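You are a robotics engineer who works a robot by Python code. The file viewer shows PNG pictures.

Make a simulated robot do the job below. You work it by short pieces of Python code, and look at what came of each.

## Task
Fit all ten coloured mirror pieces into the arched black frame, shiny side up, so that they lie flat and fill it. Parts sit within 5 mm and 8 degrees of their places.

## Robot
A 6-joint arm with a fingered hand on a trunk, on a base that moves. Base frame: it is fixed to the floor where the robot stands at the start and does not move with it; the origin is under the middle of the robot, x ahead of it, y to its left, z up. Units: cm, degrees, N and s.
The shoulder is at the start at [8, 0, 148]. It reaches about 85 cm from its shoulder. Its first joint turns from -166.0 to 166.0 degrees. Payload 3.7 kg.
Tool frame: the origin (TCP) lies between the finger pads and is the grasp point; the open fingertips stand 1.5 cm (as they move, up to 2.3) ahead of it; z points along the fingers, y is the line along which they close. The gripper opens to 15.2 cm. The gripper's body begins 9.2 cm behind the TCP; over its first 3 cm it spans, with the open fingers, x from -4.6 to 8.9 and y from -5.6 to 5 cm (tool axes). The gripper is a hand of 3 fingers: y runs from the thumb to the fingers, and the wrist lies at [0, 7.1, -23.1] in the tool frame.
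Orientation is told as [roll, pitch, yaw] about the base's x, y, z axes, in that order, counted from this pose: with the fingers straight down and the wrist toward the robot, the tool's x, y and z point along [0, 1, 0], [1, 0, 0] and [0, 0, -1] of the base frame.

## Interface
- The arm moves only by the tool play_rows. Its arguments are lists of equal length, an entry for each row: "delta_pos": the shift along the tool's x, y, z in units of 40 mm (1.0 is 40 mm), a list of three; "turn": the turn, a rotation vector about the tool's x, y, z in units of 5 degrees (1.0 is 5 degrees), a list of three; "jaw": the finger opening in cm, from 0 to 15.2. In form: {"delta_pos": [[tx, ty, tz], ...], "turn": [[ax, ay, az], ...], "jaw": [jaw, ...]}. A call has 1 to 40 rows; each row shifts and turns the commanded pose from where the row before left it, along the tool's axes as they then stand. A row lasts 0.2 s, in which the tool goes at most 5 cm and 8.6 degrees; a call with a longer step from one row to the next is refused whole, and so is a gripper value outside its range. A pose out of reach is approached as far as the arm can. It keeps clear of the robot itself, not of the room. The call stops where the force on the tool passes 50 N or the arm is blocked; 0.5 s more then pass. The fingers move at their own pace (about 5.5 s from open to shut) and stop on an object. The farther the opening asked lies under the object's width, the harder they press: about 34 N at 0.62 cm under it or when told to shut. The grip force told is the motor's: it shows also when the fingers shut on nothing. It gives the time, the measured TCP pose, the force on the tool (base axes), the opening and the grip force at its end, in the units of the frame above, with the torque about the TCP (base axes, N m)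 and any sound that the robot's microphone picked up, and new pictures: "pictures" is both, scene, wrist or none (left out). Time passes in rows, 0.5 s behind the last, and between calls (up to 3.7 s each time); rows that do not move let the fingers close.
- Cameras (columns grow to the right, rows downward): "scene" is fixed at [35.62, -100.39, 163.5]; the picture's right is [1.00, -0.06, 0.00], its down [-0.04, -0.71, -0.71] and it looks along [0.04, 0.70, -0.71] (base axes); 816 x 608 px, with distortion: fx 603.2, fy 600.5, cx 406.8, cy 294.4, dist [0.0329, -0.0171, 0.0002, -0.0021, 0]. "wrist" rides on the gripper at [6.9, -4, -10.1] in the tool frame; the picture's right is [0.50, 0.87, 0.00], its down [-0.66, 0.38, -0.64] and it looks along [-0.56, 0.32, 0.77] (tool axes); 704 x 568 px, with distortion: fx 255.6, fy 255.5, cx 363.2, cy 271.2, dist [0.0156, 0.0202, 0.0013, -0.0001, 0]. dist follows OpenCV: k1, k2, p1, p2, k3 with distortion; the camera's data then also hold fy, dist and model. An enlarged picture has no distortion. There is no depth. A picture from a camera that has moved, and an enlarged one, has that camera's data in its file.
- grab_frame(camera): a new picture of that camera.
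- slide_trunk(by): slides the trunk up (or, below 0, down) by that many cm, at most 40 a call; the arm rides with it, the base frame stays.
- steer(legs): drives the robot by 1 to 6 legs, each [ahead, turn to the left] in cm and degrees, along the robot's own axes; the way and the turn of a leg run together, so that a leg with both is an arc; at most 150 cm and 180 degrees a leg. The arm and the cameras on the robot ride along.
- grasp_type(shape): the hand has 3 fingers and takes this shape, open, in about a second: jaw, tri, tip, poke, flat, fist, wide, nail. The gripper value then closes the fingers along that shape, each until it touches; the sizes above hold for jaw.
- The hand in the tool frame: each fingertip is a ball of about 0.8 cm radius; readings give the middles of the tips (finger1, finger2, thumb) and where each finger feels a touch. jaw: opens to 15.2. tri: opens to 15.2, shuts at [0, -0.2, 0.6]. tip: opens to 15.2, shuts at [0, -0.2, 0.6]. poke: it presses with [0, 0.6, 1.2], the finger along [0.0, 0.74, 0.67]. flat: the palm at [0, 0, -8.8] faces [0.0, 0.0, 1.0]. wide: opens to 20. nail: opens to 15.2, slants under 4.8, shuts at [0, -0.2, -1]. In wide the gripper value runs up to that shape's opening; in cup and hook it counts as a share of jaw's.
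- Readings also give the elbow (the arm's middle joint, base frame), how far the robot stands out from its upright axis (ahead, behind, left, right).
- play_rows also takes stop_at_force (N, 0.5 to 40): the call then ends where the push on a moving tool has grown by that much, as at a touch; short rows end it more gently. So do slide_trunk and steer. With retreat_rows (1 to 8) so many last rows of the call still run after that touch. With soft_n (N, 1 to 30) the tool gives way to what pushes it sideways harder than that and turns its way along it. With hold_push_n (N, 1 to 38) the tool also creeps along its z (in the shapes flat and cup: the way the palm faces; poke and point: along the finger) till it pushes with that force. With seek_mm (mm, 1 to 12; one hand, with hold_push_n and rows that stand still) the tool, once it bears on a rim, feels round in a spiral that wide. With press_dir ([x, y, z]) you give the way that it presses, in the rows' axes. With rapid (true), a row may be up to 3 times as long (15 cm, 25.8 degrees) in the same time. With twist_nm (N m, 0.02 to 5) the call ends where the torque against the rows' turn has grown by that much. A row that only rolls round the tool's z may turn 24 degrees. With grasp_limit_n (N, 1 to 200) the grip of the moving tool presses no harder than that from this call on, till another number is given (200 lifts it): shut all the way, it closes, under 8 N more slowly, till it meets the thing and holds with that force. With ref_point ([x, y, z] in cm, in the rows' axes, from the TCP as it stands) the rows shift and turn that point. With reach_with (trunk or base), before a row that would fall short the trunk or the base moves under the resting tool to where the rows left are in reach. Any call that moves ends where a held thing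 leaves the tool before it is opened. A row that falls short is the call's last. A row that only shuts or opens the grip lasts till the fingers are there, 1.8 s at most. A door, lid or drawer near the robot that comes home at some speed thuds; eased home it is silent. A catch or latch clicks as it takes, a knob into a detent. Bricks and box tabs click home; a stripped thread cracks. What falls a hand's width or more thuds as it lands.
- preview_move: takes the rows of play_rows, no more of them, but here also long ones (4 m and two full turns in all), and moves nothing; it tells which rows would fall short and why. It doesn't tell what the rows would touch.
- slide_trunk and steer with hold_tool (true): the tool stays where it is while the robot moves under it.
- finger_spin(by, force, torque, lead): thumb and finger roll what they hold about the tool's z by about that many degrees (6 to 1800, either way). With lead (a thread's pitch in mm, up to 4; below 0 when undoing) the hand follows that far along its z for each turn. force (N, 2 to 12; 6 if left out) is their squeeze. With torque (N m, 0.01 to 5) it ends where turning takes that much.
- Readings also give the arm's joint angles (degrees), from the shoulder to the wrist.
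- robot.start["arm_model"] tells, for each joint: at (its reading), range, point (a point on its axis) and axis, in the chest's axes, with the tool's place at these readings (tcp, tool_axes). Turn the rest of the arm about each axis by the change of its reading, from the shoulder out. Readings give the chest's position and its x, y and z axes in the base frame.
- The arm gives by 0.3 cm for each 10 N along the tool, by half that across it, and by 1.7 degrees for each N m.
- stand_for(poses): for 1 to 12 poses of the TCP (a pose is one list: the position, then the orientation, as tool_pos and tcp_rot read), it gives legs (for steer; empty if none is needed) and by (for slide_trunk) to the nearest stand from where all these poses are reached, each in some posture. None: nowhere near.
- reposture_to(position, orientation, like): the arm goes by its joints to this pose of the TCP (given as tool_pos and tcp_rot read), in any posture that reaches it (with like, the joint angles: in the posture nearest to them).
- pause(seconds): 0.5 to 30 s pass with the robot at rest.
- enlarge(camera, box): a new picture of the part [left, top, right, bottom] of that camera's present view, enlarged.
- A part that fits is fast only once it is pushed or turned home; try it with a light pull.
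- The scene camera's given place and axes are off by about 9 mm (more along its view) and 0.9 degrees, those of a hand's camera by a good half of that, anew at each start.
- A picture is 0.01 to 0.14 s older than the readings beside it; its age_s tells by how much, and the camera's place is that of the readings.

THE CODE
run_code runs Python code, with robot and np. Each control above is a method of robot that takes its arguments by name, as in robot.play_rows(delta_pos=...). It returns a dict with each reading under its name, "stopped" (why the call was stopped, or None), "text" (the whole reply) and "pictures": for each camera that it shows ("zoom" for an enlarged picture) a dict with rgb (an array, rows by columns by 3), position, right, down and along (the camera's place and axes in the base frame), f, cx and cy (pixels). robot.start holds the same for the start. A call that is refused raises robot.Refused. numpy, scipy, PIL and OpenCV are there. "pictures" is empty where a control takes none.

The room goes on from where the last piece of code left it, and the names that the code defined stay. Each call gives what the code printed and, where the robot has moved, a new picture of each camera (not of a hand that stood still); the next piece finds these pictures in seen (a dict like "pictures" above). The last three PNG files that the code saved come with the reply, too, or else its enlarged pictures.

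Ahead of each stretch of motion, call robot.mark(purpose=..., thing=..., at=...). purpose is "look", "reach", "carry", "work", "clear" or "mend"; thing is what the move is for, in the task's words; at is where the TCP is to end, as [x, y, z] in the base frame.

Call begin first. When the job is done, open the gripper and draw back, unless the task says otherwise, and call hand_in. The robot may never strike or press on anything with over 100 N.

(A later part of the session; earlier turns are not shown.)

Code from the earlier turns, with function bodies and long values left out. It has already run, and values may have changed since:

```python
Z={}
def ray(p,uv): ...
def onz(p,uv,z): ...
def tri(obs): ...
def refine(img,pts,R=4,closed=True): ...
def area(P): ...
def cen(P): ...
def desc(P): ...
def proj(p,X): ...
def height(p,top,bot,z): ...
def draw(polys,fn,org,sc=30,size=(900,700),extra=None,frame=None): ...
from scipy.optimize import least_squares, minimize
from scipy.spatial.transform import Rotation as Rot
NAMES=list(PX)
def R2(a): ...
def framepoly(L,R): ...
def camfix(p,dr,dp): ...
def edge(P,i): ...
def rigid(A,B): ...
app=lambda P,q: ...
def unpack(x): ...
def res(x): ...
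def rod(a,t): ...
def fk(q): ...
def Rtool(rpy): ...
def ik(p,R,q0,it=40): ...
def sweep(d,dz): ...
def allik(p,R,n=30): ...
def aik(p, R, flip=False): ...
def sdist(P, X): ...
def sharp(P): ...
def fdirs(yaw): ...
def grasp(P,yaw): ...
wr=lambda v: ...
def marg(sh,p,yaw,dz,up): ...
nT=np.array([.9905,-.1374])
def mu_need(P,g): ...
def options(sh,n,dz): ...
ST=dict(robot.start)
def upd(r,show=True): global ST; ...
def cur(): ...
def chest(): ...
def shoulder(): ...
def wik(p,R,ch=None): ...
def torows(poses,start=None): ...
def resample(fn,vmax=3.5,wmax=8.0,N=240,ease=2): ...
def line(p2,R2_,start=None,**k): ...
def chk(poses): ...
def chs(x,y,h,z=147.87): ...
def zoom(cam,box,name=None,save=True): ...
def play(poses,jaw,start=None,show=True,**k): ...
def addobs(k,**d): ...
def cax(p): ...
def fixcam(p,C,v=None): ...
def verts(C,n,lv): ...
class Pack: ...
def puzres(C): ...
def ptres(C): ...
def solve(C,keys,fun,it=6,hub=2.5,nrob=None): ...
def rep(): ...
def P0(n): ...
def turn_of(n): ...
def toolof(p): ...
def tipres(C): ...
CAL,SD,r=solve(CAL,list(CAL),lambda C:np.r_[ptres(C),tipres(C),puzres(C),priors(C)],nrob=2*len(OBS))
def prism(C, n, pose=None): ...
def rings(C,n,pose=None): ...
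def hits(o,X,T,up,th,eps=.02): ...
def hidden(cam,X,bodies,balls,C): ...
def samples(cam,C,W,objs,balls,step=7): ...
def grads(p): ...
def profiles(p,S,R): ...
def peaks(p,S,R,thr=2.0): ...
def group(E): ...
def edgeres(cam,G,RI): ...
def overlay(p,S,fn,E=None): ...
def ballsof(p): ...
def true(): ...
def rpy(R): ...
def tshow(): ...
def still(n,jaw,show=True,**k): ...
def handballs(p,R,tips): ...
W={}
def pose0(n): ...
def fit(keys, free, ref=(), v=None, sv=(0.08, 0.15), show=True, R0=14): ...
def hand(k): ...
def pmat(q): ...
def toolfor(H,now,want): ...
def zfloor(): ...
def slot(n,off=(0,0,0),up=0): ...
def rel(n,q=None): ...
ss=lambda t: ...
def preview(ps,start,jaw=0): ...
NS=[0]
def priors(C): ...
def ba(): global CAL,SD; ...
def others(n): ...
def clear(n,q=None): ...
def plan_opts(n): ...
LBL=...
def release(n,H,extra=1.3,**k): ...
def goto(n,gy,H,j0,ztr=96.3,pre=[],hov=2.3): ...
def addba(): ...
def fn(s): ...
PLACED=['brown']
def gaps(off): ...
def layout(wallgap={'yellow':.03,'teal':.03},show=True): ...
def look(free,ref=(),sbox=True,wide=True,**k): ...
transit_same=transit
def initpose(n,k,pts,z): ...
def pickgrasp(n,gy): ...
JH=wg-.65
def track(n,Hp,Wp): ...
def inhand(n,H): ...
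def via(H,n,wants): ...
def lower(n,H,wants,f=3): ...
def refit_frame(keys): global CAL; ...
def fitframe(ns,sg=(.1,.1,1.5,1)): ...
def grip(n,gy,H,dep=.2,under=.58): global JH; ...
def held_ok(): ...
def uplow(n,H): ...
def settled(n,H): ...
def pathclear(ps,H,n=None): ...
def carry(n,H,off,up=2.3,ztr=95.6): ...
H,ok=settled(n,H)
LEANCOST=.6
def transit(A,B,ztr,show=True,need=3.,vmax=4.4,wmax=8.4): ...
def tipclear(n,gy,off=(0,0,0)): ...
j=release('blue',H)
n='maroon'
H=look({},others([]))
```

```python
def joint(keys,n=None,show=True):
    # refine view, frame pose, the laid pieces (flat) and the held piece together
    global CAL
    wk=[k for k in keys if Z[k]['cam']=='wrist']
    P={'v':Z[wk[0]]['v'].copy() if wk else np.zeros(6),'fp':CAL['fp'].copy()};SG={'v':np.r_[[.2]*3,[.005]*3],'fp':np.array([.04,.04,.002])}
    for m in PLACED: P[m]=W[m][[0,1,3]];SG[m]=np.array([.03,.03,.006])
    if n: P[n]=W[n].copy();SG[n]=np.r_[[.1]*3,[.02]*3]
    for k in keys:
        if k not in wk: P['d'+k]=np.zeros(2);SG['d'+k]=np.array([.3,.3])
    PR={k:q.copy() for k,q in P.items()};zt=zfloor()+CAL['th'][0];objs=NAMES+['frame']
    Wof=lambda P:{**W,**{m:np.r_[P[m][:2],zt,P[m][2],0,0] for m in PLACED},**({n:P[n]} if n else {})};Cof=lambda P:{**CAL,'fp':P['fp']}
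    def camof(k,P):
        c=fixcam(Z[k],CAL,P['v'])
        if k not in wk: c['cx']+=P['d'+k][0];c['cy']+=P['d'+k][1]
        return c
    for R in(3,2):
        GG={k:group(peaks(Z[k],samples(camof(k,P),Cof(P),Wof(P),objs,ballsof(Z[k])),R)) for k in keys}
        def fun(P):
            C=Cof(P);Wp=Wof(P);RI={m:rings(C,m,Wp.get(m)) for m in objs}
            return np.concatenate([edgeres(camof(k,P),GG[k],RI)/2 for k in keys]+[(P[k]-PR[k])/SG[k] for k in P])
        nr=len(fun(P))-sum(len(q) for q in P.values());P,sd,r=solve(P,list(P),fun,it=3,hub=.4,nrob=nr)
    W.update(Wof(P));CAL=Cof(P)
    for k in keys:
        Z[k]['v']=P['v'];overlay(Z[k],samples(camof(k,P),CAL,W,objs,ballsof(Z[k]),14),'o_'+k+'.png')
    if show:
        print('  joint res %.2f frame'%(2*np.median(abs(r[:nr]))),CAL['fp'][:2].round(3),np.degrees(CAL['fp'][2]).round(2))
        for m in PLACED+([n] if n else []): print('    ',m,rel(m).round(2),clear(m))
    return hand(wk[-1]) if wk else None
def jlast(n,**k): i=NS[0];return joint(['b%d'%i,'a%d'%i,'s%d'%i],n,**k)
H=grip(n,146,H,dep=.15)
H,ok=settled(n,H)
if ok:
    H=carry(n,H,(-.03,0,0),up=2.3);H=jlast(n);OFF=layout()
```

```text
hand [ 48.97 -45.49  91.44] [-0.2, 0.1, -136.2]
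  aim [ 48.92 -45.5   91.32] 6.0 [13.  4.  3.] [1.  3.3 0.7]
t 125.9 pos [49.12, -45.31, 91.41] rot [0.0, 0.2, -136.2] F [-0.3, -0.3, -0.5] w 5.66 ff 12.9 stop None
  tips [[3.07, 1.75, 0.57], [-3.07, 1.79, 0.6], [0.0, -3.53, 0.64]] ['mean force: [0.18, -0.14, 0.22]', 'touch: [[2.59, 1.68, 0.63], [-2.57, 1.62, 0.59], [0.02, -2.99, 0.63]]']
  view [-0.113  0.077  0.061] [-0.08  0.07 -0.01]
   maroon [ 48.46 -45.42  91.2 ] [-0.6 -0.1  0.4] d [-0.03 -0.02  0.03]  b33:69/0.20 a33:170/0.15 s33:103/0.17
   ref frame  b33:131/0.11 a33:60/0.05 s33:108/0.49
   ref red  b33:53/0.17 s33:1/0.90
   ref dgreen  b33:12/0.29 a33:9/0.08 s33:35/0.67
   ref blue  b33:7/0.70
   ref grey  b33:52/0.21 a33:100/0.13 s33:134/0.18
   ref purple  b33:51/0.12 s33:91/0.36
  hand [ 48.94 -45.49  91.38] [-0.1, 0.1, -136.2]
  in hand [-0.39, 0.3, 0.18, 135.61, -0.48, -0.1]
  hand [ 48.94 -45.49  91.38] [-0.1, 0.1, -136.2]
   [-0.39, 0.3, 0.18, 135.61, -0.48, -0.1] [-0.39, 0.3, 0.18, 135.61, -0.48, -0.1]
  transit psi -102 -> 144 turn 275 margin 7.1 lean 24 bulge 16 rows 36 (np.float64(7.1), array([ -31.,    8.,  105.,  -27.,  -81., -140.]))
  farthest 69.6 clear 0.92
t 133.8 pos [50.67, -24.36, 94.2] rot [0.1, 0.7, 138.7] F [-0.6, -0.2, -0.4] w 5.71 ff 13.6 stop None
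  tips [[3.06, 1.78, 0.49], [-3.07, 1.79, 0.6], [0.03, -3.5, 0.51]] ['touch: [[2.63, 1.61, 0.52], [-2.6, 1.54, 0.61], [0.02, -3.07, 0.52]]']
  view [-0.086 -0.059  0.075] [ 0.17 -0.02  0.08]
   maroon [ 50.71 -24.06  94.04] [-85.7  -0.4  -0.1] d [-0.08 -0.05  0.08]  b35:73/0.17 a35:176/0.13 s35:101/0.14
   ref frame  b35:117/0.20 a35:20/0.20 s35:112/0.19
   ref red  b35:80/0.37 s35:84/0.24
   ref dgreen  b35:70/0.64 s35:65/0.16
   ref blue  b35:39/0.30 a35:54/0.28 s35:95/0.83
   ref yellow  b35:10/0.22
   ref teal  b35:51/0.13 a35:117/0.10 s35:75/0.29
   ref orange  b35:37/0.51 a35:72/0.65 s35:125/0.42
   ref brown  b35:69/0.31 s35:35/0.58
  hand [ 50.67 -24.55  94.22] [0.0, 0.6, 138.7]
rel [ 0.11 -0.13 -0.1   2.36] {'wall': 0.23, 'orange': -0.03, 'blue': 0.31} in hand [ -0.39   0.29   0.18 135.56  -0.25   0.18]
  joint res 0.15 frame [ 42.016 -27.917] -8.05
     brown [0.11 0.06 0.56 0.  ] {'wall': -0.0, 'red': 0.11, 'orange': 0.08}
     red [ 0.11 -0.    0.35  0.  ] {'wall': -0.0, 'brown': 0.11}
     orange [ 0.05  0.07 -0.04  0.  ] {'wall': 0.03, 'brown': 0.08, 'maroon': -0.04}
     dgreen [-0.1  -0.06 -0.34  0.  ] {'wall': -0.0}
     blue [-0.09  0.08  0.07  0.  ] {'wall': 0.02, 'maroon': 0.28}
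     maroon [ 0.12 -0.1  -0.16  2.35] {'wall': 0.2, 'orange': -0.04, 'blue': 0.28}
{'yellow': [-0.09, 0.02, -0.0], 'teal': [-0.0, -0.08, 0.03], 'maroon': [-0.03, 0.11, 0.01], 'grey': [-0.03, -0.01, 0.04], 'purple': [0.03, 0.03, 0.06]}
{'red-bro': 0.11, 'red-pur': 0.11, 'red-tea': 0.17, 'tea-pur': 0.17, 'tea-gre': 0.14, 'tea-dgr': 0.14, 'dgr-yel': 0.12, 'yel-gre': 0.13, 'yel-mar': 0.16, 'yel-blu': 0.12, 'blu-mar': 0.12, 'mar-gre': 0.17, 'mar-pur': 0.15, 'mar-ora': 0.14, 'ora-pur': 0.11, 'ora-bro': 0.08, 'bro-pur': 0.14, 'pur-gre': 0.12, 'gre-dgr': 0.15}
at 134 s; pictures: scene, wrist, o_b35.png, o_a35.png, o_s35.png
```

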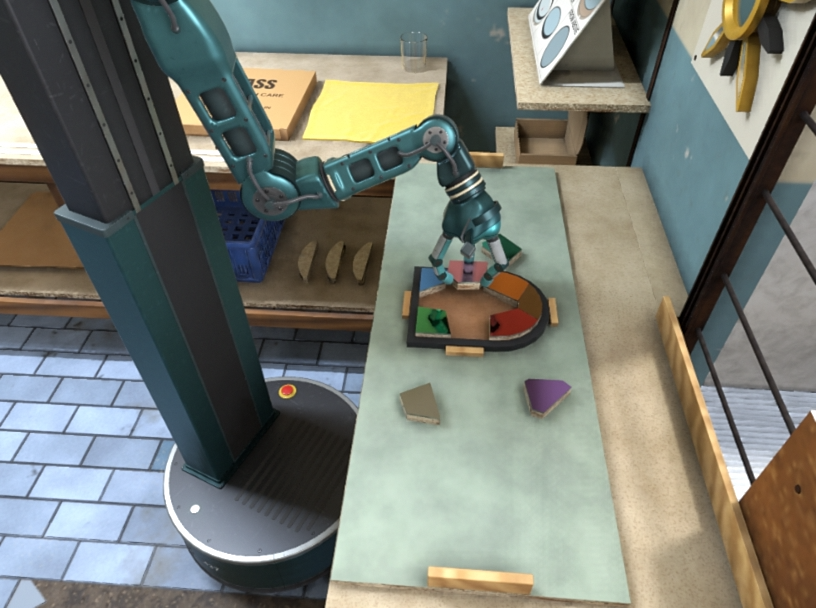

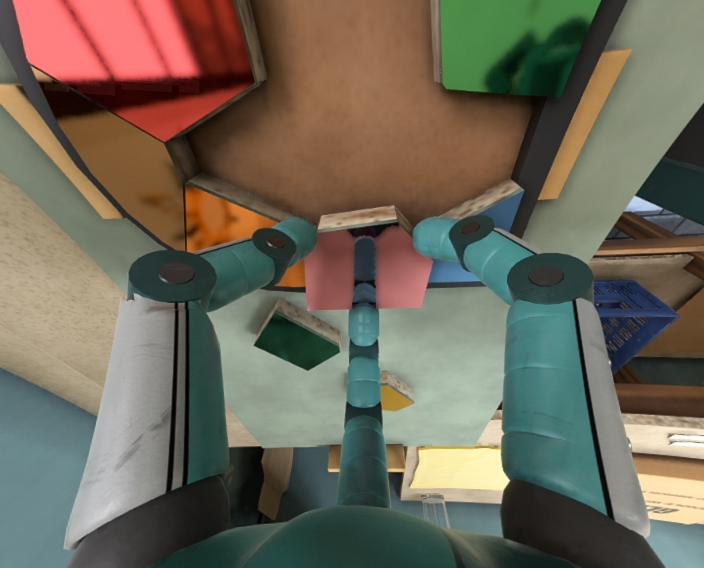

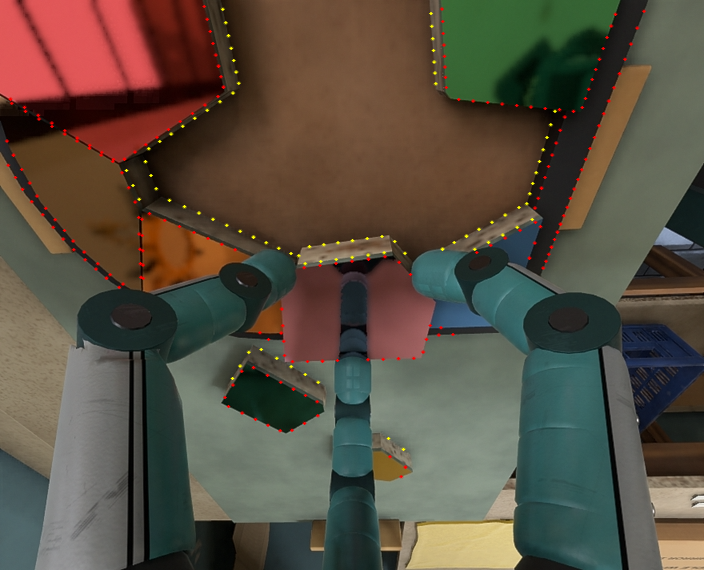

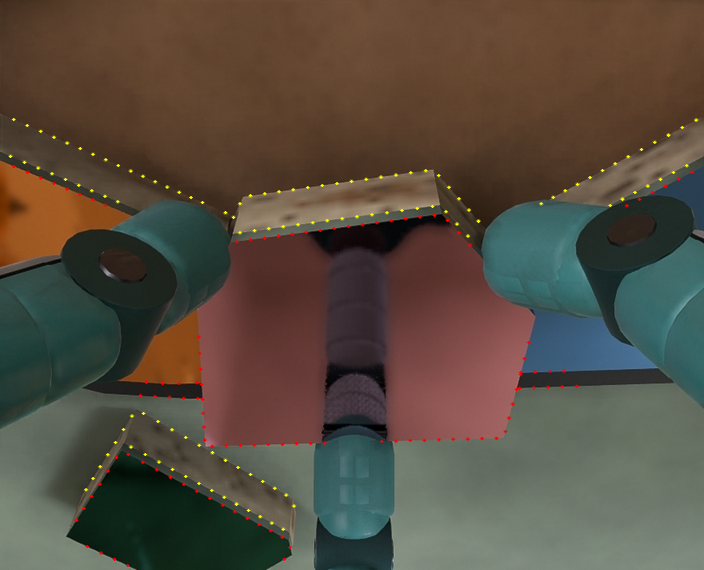

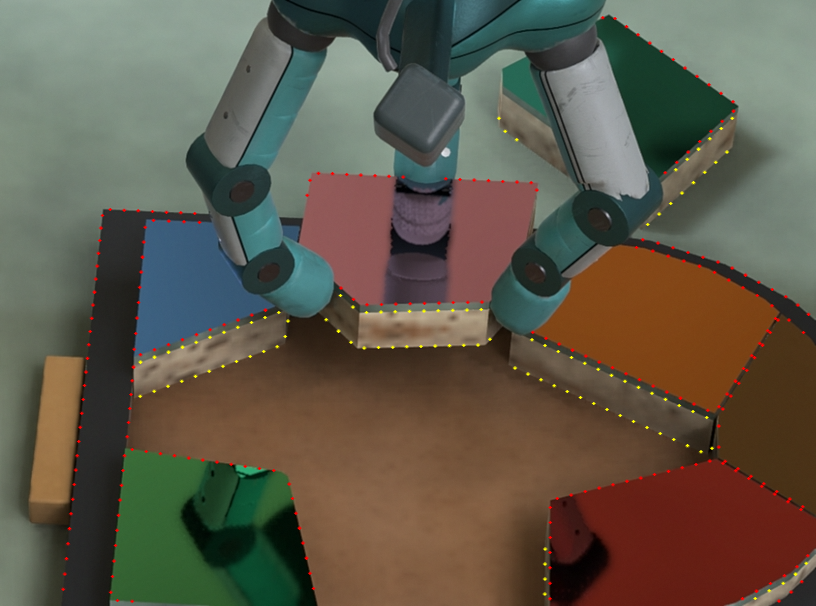

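```python
u=uplow(n,H)
H=lower(n,H,[(slot(n,(-.05,-.04,0),2.0),.2),(slot(n,(-.05,-.04,0),1.5),.25),(slot(n,(-.05,-.03,0),.65),.45),(slot(n,(-.03,.11,0),u+.12),.1),(slot(n,(-.03,.11,0),u),.12)],3)
H=jlast(n)
```

```text
via [-0.05 -0.04  0.    2.  ] {'wall': 0.15, 'orange': 0.14, 'blue': 0.11}
  via [-0.05 -0.04  0.    1.5 ] {'wall': 0.15, 'orange': 0.14, 'blue': 0.11}
  via [-0.05 -0.03  0.    0.65] {'wall': 0.14, 'orange': 0.14, 'blue': 0.11}
  via [-0.03  0.11  0.    0.41] {'wall': 0.0, 'orange': 0.14, 'blue': 0.12}
  via [-0.03  0.11  0.    0.29] {'wall': 0.0, 'orange': 0.14, 'blue': 0.12}
t 136.3 pos [50.57, -24.07, 92.11] rot [-0.2, 0.4, 138.7] F [-1.1, 0.0, 0.4] w 5.66 ff 12.9 stop None
  tips [[3.06, 1.78, 0.49], [-3.07, 1.79, 0.6], [0.03, -3.5, 0.51]] ['touch: [[2.65, 1.54, 0.44], [-2.57, 1.54, 0.67], [0.02, -3.07, 0.55]]']
  view [-0.035 -0.003  0.069] [-0.05 -0.03  0.03]
   maroon [ 50.52 -23.86  91.94] [-85.8  -0.2  -0.3] d [-0.04 -0.01  0.07]  b36:71/0.19 a36:172/0.10 s36:100/0.13
   ref frame  b36:142/0.08 a36:63/0.10 s36:129/0.14
   ref red  b36:99/0.17 s36:80/0.14
   ref dgreen  b36:96/0.34 s36:60/0.20
   ref blue  b36:36/0.27 a36:30/0.60 s36:70/0.19
   ref yellow  b36:10/0.23
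   ref teal  b36:60/0.10 a36:86/0.13 s36:76/0.30
   ref orange  b36:55/0.28 a36:44/0.15 s36:105/0.18
   ref brown  b36:49/0.29 s36:34/0.13
  hand [ 50.48 -24.34  92.11] [-0.4, 0.3, 138.7]
rel [-0.1   0.07 -0.16  0.27] {'wall': 0.04, 'orange': 0.2, 'blue': 0.05} in hand [-0.39, 0.29, 0.17, 135.56, 0.03, 0.4]
  joint res 0.15 frame [ 42.016 -27.915] -8.04
     brown [0.11 0.05 0.43 0.  ] {'wall': -0.0, 'red': 0.11, 'orange': 0.09}
     red [ 0.11 -0.    0.39  0.  ] {'wall': 0.0, 'brown': 0.11}
     orange [ 0.05  0.07 -0.1   0.  ] {'wall': 0.02, 'brown': 0.09, 'maroon': 0.2}
     dgreen [-0.1  -0.05 -0.37  0.  ] {'wall': -0.0}
     blue [-0.09  0.09  0.24  0.  ] {'wall': 0.01, 'maroon': 0.05}
     maroon [-0.1   0.07 -0.18  0.26] {'wall': 0.03, 'orange': 0.2, 'blue': 0.05}
at 136 s; pictures: scene, wrist, o_b36.png, o_a36.png, o_s36.png
```

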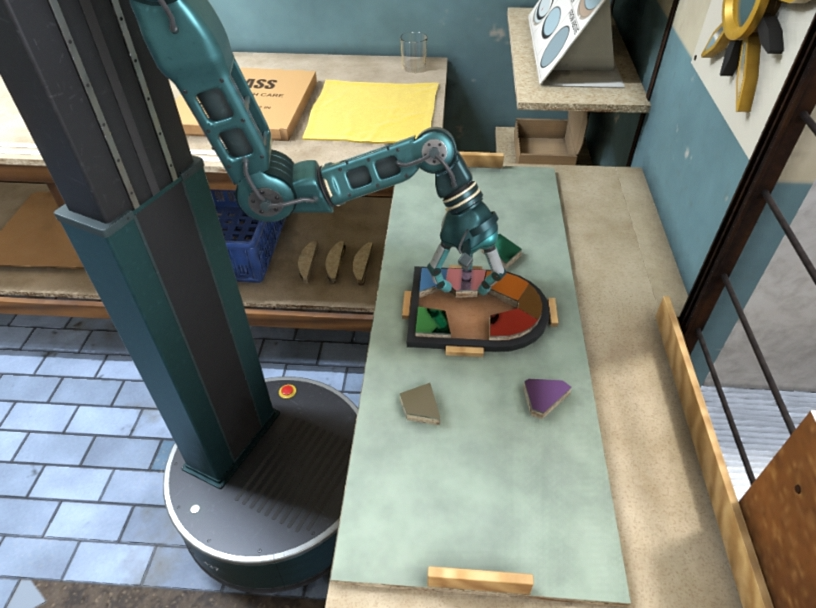

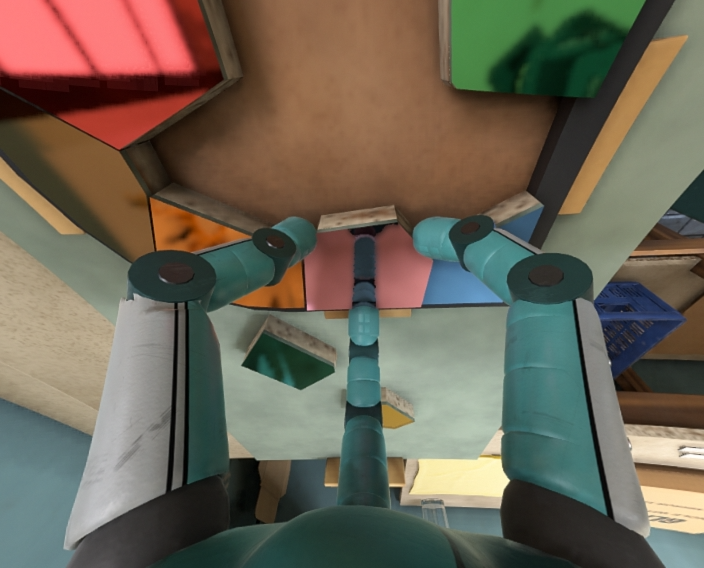

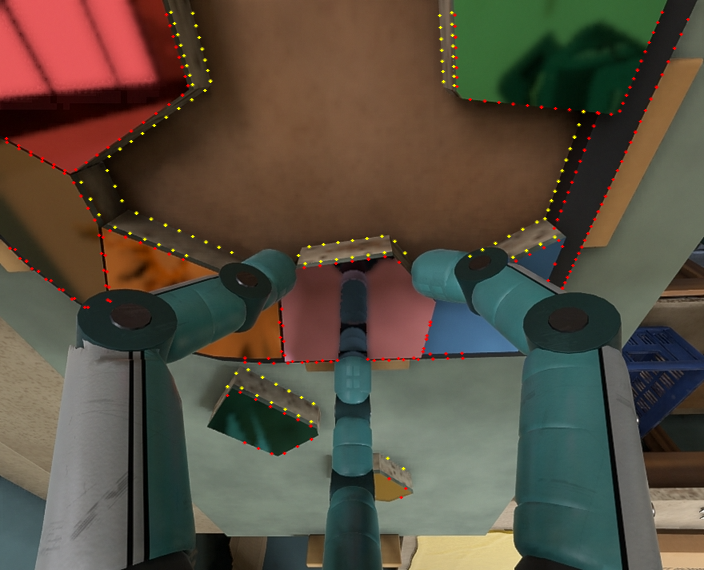

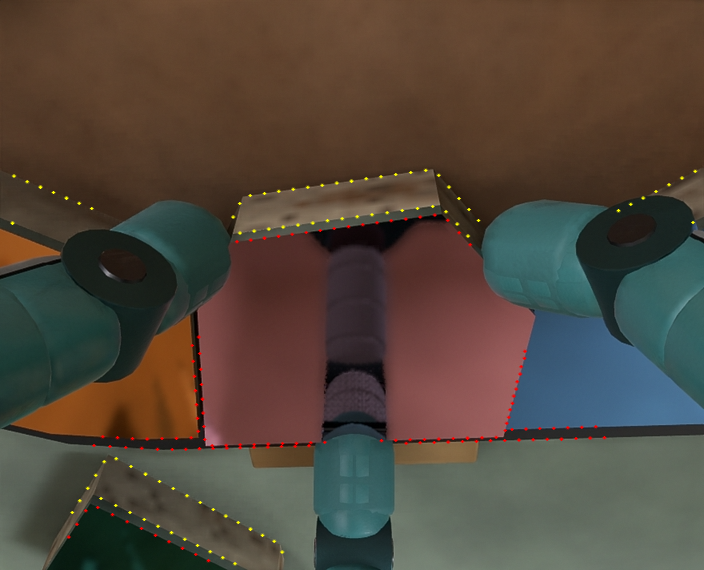

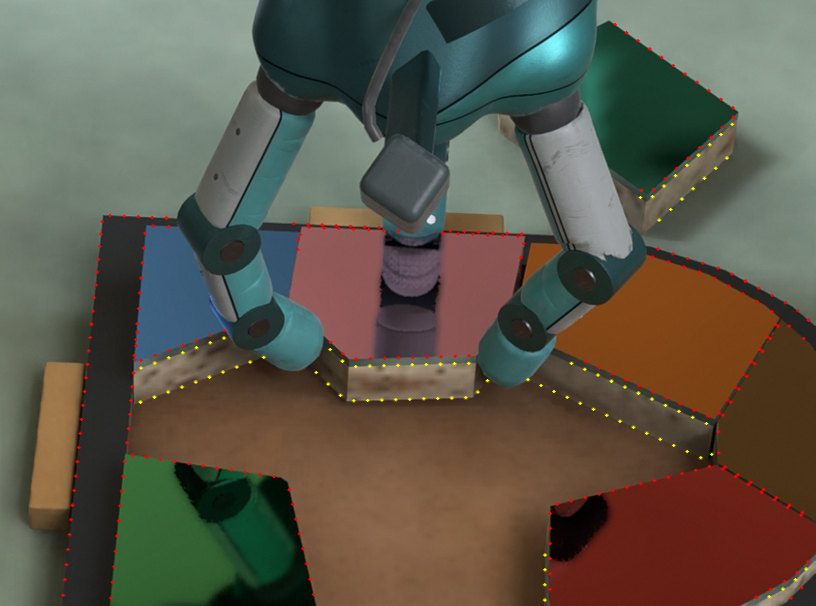

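```python
play(via(H,n,[(slot(n,(.0,.12,0),.29),.1)]),JH,H,show=False)
H=look({n:(.1,.05,1,1)},others(n),v=Z['a%d'%NS[0]]['v'],show=False);print(rel(n).round(2))
j=release('maroon',H,extra=1.0);PLACED.append('maroon')
n='yellow';print(plan_opts(n))
for gy in(184,185,186): tipclear(n,gy)
g,jw=goto(n,185,H,j,ztr=95.6)
H=look({},others([]))
def fitframe(ns):
    zoom('scene',[402,256,502,356],'fL',False);zoom('scene',[458,256,558,356],'fR',False)
    fit(['fL','fR'],{m:(.1,.1,1.5,1.5) for m in ns},['frame'],show=False)
    for m in ns: print('  ',m,rel(m).round(2),'tilt',np.degrees(W[m][4:]).round(1))
    if all(abs(rel(m)[3])<.12 and abs(np.degrees(W[m][4:])).max()<1.5 for m in ns): joint(['fL','fR'])
fitframe(['maroon'])
```

```text
hand [ 50.63 -24.35  92.11] [-0.2, -0.1, 138.7]
[ 0.05  0.08 -0.07  0.26]
t 138.4 pos [50.6, -24.13, 92.07] rot [0.0, 0.1, 138.7] F [-1.2, -0.3, 0.0] w 6.54 ff 0.0 stop None
  tips [[3.43, 2.0, 0.61], [-3.49, 2.05, 0.62], [-0.02, -3.97, 0.58]] ['mean force: [-0.21, -0.18, 0.11]', 'touch: [-, [-3.47, 2.06, 1.63], -]']
[(184, 22.3, 2.2), (187, 20.8, 5.6)]
184 [ 19.  -3. -26.] [1.6  1.72 1.23] pick {} frame 13.9 place {'dgreen': -1.16, 'blue': -0.87, 'maroon': 1.57}
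185 [ 18.  -4. -27.] [1.69 1.69 1.14] pick {} frame 13.8 place {'dgreen': -1.16, 'blue': -0.84, 'maroon': 1.5}
186 [ 17.  -5. -28.] [1.77 1.67 1.06] pick {} frame 13.8 place {'dgreen': -1.16, 'blue': -0.81, 'maroon': 1.42}
  transit psi 144 -> -110 turn -227 margin 3.6 lean 16 bulge 14 rows 31 (np.float64(3.6), array([-43.,  23.,  80.,  39., -93., 107.]))
t 145.1 pos [53.06, -3.47, 93.2] rot [0.0, -0.2, -88.2] F [0.2, 0.8, 0.2] w 6.42 ff 0.1 stop None
  tips [[3.34, 1.99, 0.56], [-3.49, 2.05, 0.62], [0.02, -4.12, 0.59]] []
  aim [53.19 -3.67 93.47] -88.2
  view [-0.135 -0.249  0.039] [-0.03  0.01  0.07]
   ref frame  b38:39/0.08 a38:2/0.36
   ref red  b38:16/0.18
   ref blue  b38:1/0.83
   ref yellow  b38:67/0.14 a38:194/0.14 s38:102/0.24
   ref teal  b38:53/0.24 s38:129/0.12
   ref orange  b38:7/0.10
  hand [53.15 -3.57 93.32] [0.0, -0.3, -88.2]
   maroon [ 0.06  0.06 -0.59  0.02] tilt [ 0.2 -0. ]
  joint res 0.14 frame [ 42.015 -27.906] -8.04
     brown [0.12 0.05 0.44 0.  ] {'wall': -0.01, 'red': 0.12, 'orange': 0.1}
     red [ 0.11 -0.01  0.32  0.  ] {'wall': -0.01, 'brown': 0.12}
     orange [ 0.05  0.08 -0.07  0.  ] {'wall': 0.02, 'brown': 0.1, 'maroon': 0.02}
     dgreen [-0.1  -0.06 -0.33  0.  ] {'wall': 0.0}
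     blue [-0.07  0.1   0.14  0.  ] {'wall': 0.01, 'maroon': 0.19}
     maroon [ 0.07  0.06 -0.6   0.  ] {'wall': 0.01, 'orange': 0.02, 'blue': 0.19}
at 145 s; pictures: scene, wrist, o_s38.png, o_fL.png, o_fR.png
```

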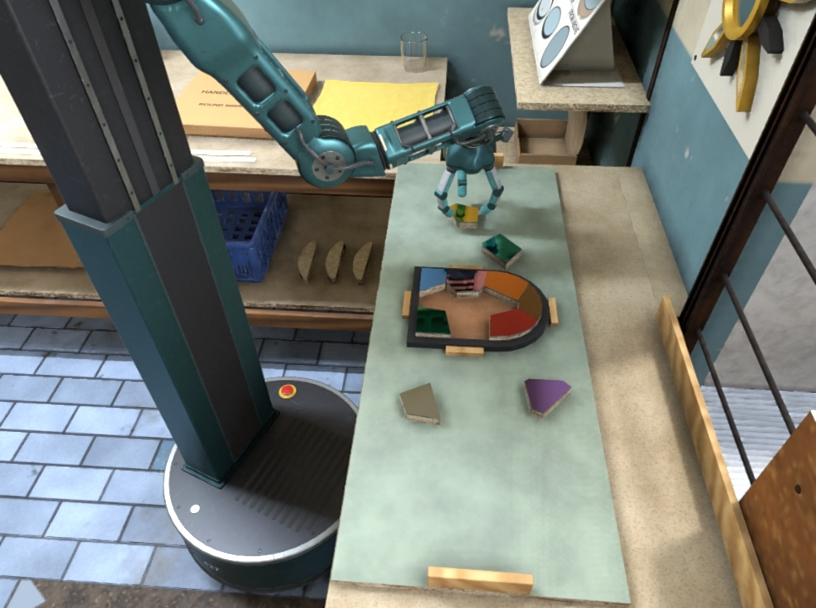

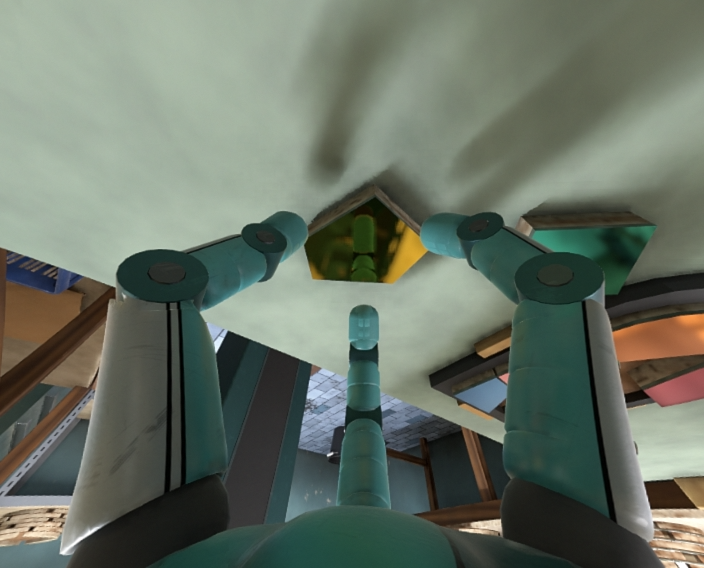

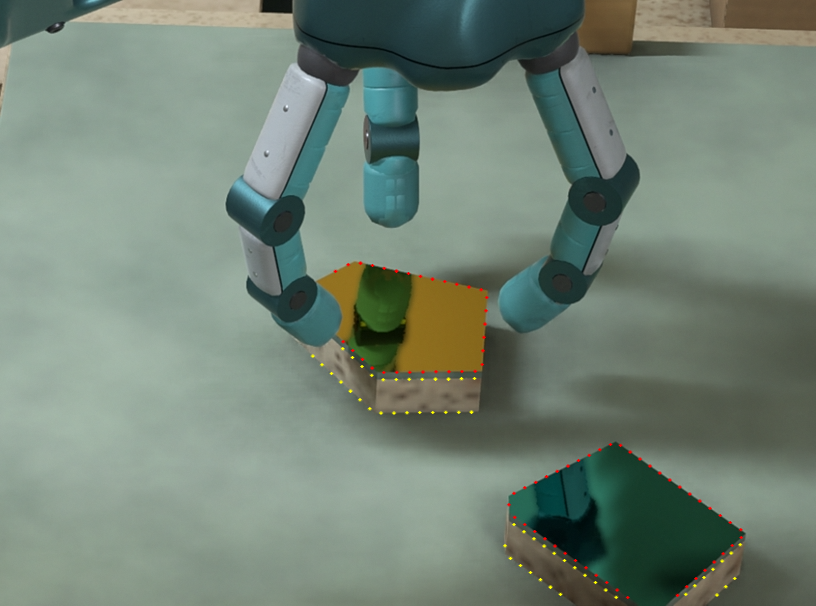

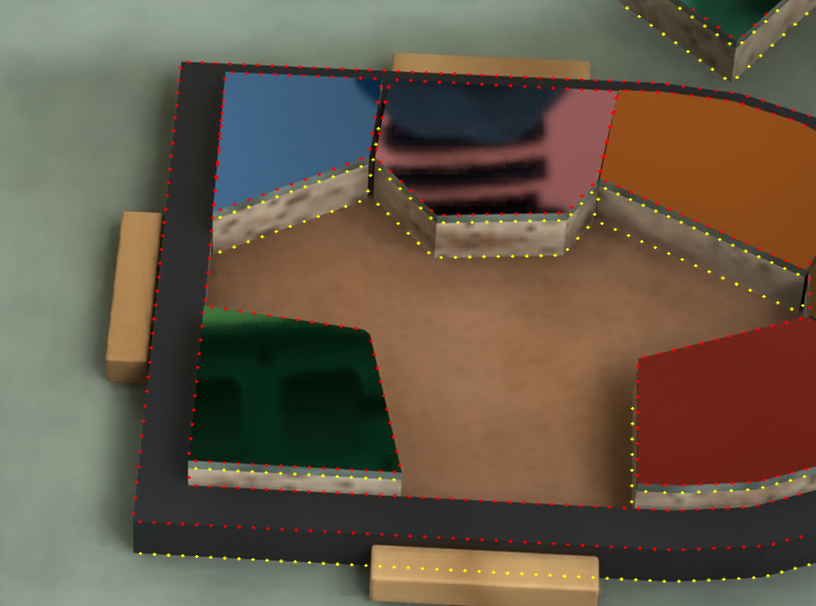

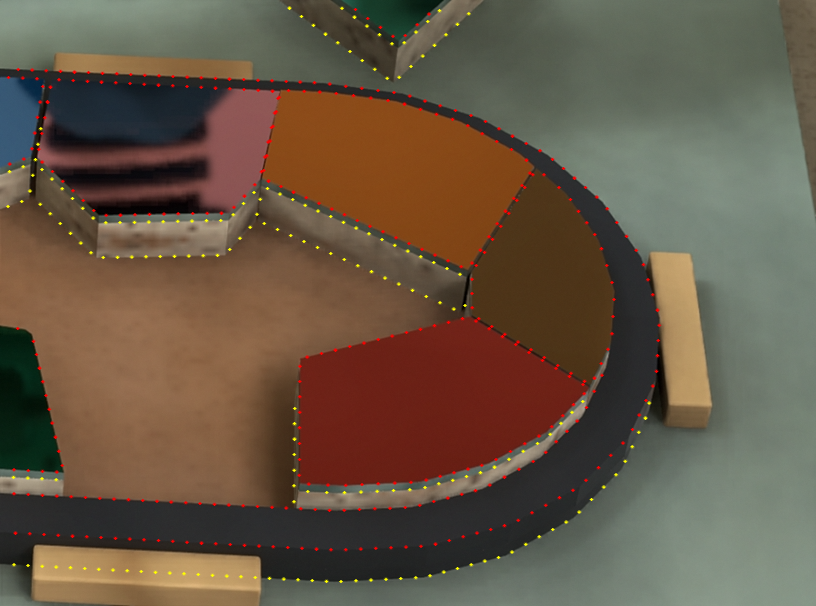

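```python
def best_off(n,wallw=1.,pref=(0,0,0),cap=.2):
    def f(x):
        T=prism(CAL,n,slot(n,x))[0][:,:2];d=[-sdist(verts(CAL,'fi','t')[:,:2],T)[0]/wallw]
        for m in PLACED:
            if m!=n: U=prism(CAL,m,W[m])[0][:,:2];d+=[sdist(U,T)[0],sdist(T,U)[0]]
        d=np.concatenate(d);return .03*np.log(np.exp(-d/.03).sum()+np.exp(-cap/.03))+.02*((x-pref)**2*[1,1,.02]).sum()
    x=minimize(f,np.array(pref,float),method='BFGS').x;print('  best',x.round(2),clear(n,slot(n,x)));return x
H=grip(n,185,H,dep=.18)
H,ok=settled(n,H)
if ok:
    o=best_off(n,1.2);H=carry(n,H,o,up=2.3);H=jlast(n)
```

```text
hand [53.24 -3.6  91.44] [-0.0, -0.2, -88.2]
  aim [53.19 -3.67 91.35] 5.39 [ 18.  -4. -27.] [1.7 1.7 1.1]
t 147.5 pos [53.33, -3.43, 91.35] rot [0.1, -0.2, -88.1] F [-0.7, -0.9, -0.4] w 5.05 ff 13.0 stop None
  tips [[2.82, 1.55, 0.48], [-2.91, 1.62, 0.62], [-0.01, -3.05, 0.54]] ['mean force: [-0.11, -0.16, -0.04]', 'touch: [[2.17, 1.53, 0.5], [-2.41, 1.43, 0.64], [-0.26, -2.61, 0.41]]']
  view [-0.129 -0.163 -0.028] [-0.07 -0.07 -0.03]
   yellow [52.84 -3.75 91.22] [ 0.3  0.7 -0.6] d [-0.04 -0.04  0.05]  b40:55/0.16 a40:141/0.13 s40:68/0.14
   ref frame  b40:43/0.13
   ref red  b40:10/0.30
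   ref teal  b40:45/0.25 s40:128/0.16
   ref grey  b40:2/0.71
   ref orange  b40:18/0.25
  hand [53.27 -3.59 91.43] [0.1, -0.2, -88.2]
  in hand [-0.44, 0.14, 0.21, 88.5, 0.89, 0.53]
  hand [53.27 -3.6  91.44] [0.1, -0.2, -88.2]
   [-0.44, 0.14, 0.21, 88.5, 0.89, 0.53] [-0.44, 0.14, 0.2, 88.52, 0.93, 0.57]
  best [ 0.05 -0.01 -0.25] {'wall': 0.15, 'dgreen': 0.12, 'blue': 0.21, 'maroon': 0.11}
  transit psi -110 -> -171 turn -95 margin 2.7 lean 0 beta 0 bulge 0 rows 14 (np.float64(2.9), array([-14.,  -1., 116.,   8., -76., 169.]))
  farthest 53.3 clear 0.97
t 151.0 pos [45.21, -28.1, 94.02] rot [-1.0, -1.1, 176.4] F [0.0, -0.9, 0.2] w 5.06 ff 13.6 stop None
  tips [[2.82, 1.55, 0.48], [-2.92, 1.74, 0.54], [-0.01, -3.05, 0.54]] ['touch: [[2.18, 1.61, 0.52], [-2.34, 1.41, 0.56], [-0.28, -2.61, 0.5]]']
  view [-0.053  0.034 -0.016] [ 0.07  0.   -0.05]
   yellow [ 45.14 -27.84  93.9 ] [-95.1   0.7   0.2] d [-0.03  0.01  0.01]  b42:59/0.18 a42:146/0.14 s42:81/0.12
   ref frame  b42:114/0.22 a42:40/0.15 s42:271/0.44
   ref red  b42:52/0.38 s42:68/0.40
   ref dgreen  b42:84/0.25 a42:86/0.26 s42:115/0.54
   ref blue  b42:15/0.08 a42:32/0.14 s42:12/0.43
   ref teal  b42:35/0.29 s42:67/0.08
   ref maroon  b42:36/0.08 a42:60/0.33 s42:92/0.24
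   ref orange  b42:104/0.21 s42:81/0.24
   ref brown  b42:12/0.22
  hand [ 45.24 -28.27  94.06] [-1.1, -1.0, 176.3]
rel [-0.02 -0.13 -0.26  2.23] {'wall': 0.09, 'dgreen': 0.0, 'blue': 0.27, 'maroon': 0.24} in hand [-0.42  0.12  0.17 88.59  0.8   0.47]
  joint res 0.17 frame [ 42.019 -27.892] -8.06
     brown [0.11 0.04 0.44 0.  ] {'wall': -0.0, 'red': 0.1, 'orange': 0.11}
     red [ 0.11 -0.01  0.44  0.  ] {'wall': 0.0, 'brown': 0.1}
     orange [ 0.03  0.08 -0.08  0.  ] {'wall': 0.03, 'brown': 0.11, 'maroon': 0.0}
     dgreen [-0.1  -0.06 -0.32  0.  ] {'wall': 0.0, 'yellow': 0.0}
     blue [-0.06  0.1   0.11  0.  ] {'wall': 0.02, 'maroon': 0.18, 'yellow': 0.26}
     maroon [ 0.06  0.05 -0.6   0.  ] {'wall': 0.03, 'orange': 0.0, 'blue': 0.18, 'yellow': 0.23}
     yellow [-0.02 -0.13 -0.28  2.21] {'wall': 0.09, 'dgreen': 0.0, 'blue': 0.26, 'maroon': 0.23}
at 151 s; pictures: scene, wrist, o_b42.png, o_a42.png, o_s42.png
```

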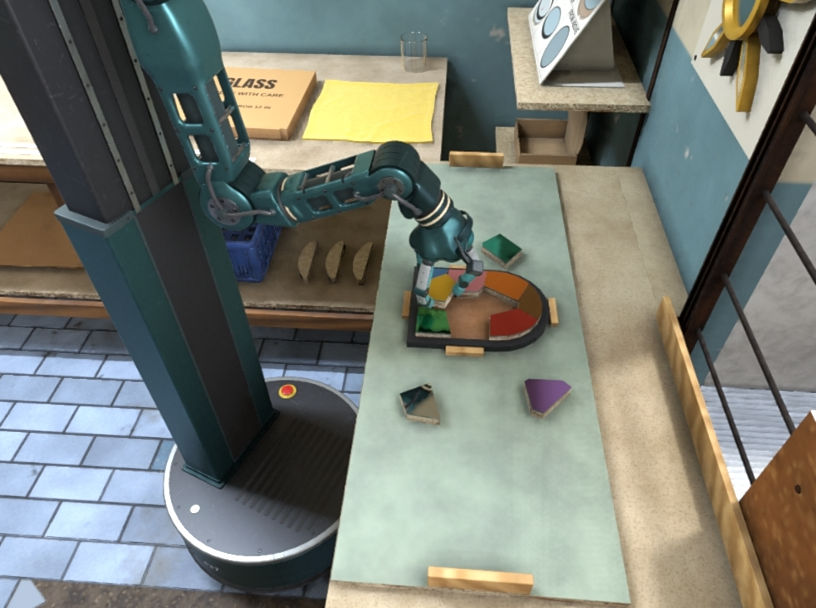

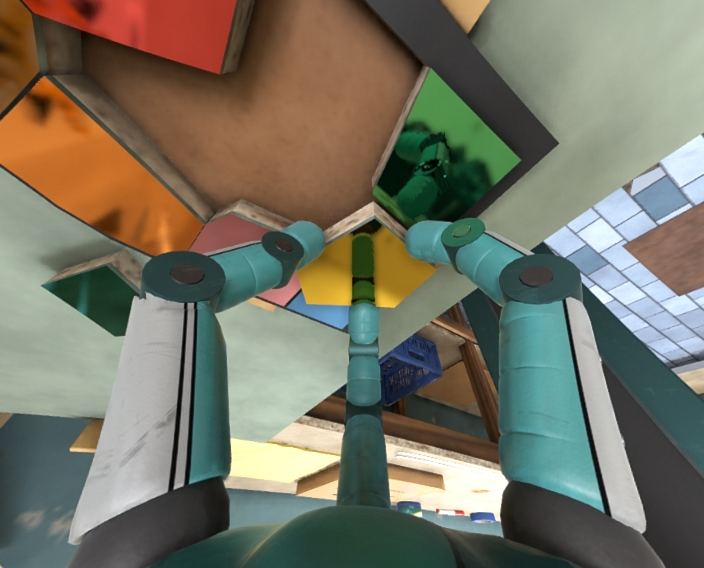

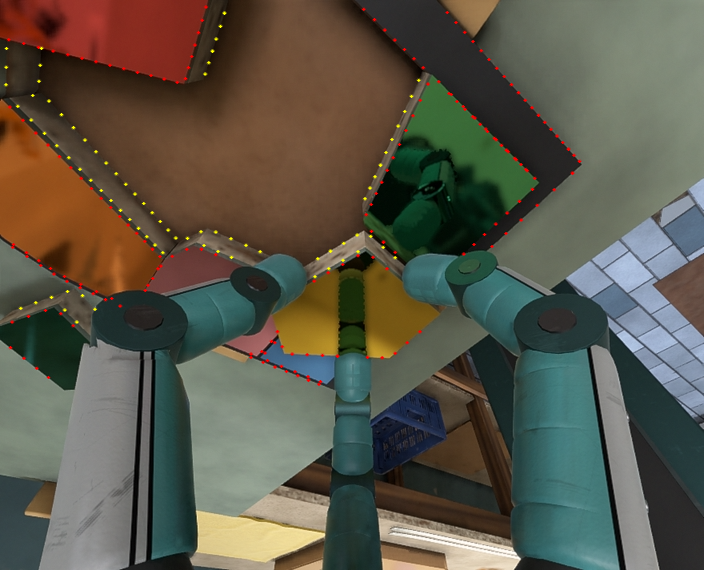

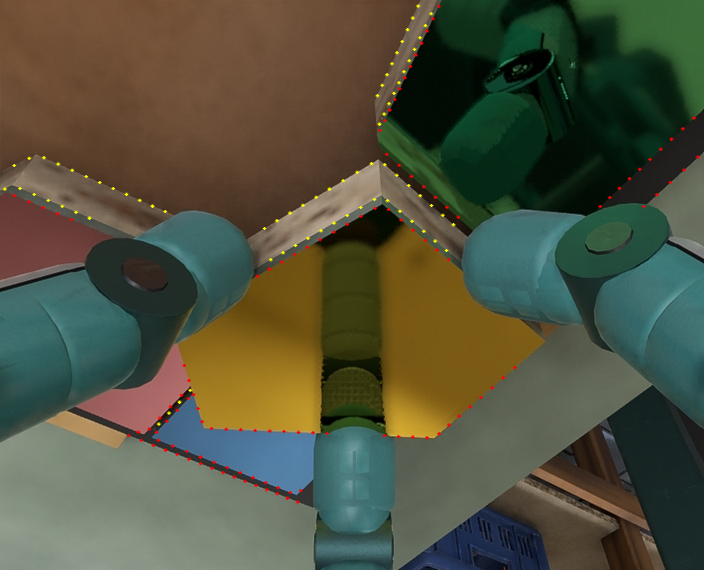

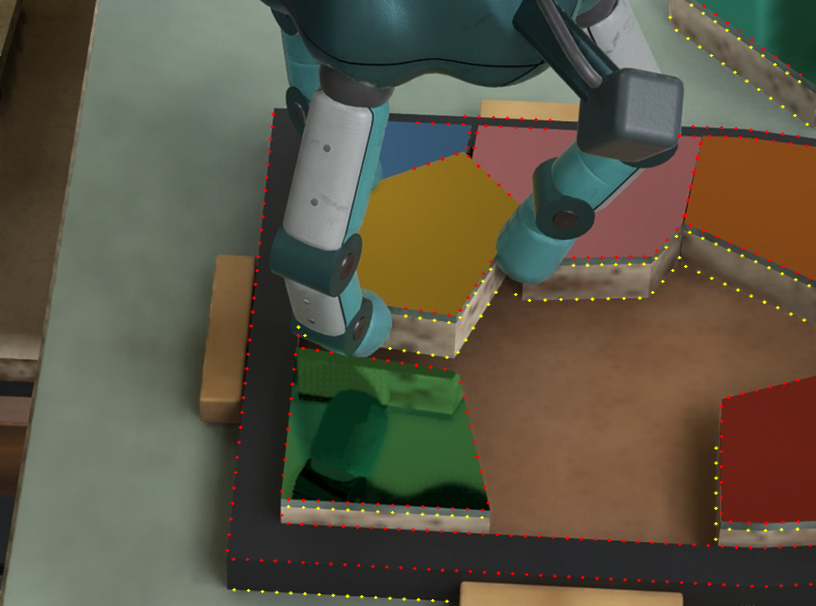

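```python
def uphigh(n,H): return 1.35-inhand(n,H)[2]+.05
o=best_off(n,1.2)
H=lower(n,H,[(slot(n,o,1.95),.16),(slot(n,o,uphigh(n,H)),.16)],3);H=jlast(n)
```

```text
best [ 0.04 -0.02 -0.26] {'wall': 0.15, 'dgreen': 0.12, 'blue': 0.2, 'maroon': 0.11}
  via [ 0.04 -0.02 -0.26  1.95] {'wall': 0.15, 'dgreen': 0.12, 'blue': 0.2, 'maroon': 0.11}
  via [ 0.04 -0.02 -0.26  1.22] {'wall': 0.15, 'dgreen': 0.12, 'blue': 0.2, 'maroon': 0.11}
t 152.9 pos [45.36, -27.93, 92.96] rot [-0.5, -1.2, 176.5] F [0.1, 0.6, -0.2] w 5.06 ff 13.5 stop None
  tips [[2.82, 1.55, 0.48], [-2.92, 1.74, 0.54], [-0.01, -3.05, 0.54]] ['touch: [[2.21, 1.49, 0.46], [-2.42, 1.41, 0.5], [-0.29, -2.53, 0.58]]']
  view [-0.153  0.037  0.035] [ 0.09 -0.06 -0.02]
   yellow [ 45.28 -27.71  92.9 ] [-95.    0.1   0.3] d [-0.15  0.04  0.03]  b43:60/0.18 a43:148/0.13 s43:66/0.16
   ref frame  b43:96/0.11 a43:46/0.27 s43:238/0.16
   ref red  b43:62/0.20 s43:72/0.11
   ref dgreen  b43:82/0.31 a43:85/0.22 s43:105/0.29
   ref blue  b43:14/0.27 a43:41/0.09 s43:6/0.18
   ref teal  b43:35/0.16 s43:73/0.10
   ref maroon  b43:29/0.06 a43:48/0.17 s43:73/0.22
   ref orange  b43:104/0.21 s43:81/0.24
   ref brown  b43:6/0.11
  hand [ 45.38 -28.14  93.08] [-0.5, -1.0, 176.4]
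rel [ 0.1   0.   -0.18  1.23] {'wall': 0.21, 'dgreen': 0.15, 'blue': 0.22, 'maroon': 0.05} in hand [-0.42, 0.12, 0.18, 88.57, 0.72, 0.41]
  joint res 0.16 frame [ 42.019 -27.888] -8.06
     brown [0.11 0.04 0.45 0.  ] {'wall': -0.0, 'red': 0.1, 'orange': 0.13}
     red [ 0.1  -0.01  0.44  0.  ] {'wall': 0.01, 'brown': 0.1}
     orange [ 0.02  0.08 -0.11  0.  ] {'wall': 0.03, 'brown': 0.13, 'maroon': -0.01}
     dgreen [-0.1  -0.06 -0.3   0.  ] {'wall': 0.0, 'yellow': 0.15}
     blue [-0.06  0.1   0.09  0.  ] {'wall': 0.02, 'maroon': 0.17, 'yellow': 0.22}
     maroon [ 0.06  0.05 -0.63  0.  ] {'wall': 0.03, 'orange': -0.01, 'blue': 0.17, 'yellow': 0.05}
     yellow [ 0.1   0.   -0.18  1.23] {'wall': 0.21, 'dgreen': 0.15, 'blue': 0.22, 'maroon': 0.05}
at 153 s; pictures: scene, wrist, o_b43.png, o_a43.png, o_s43.png
```

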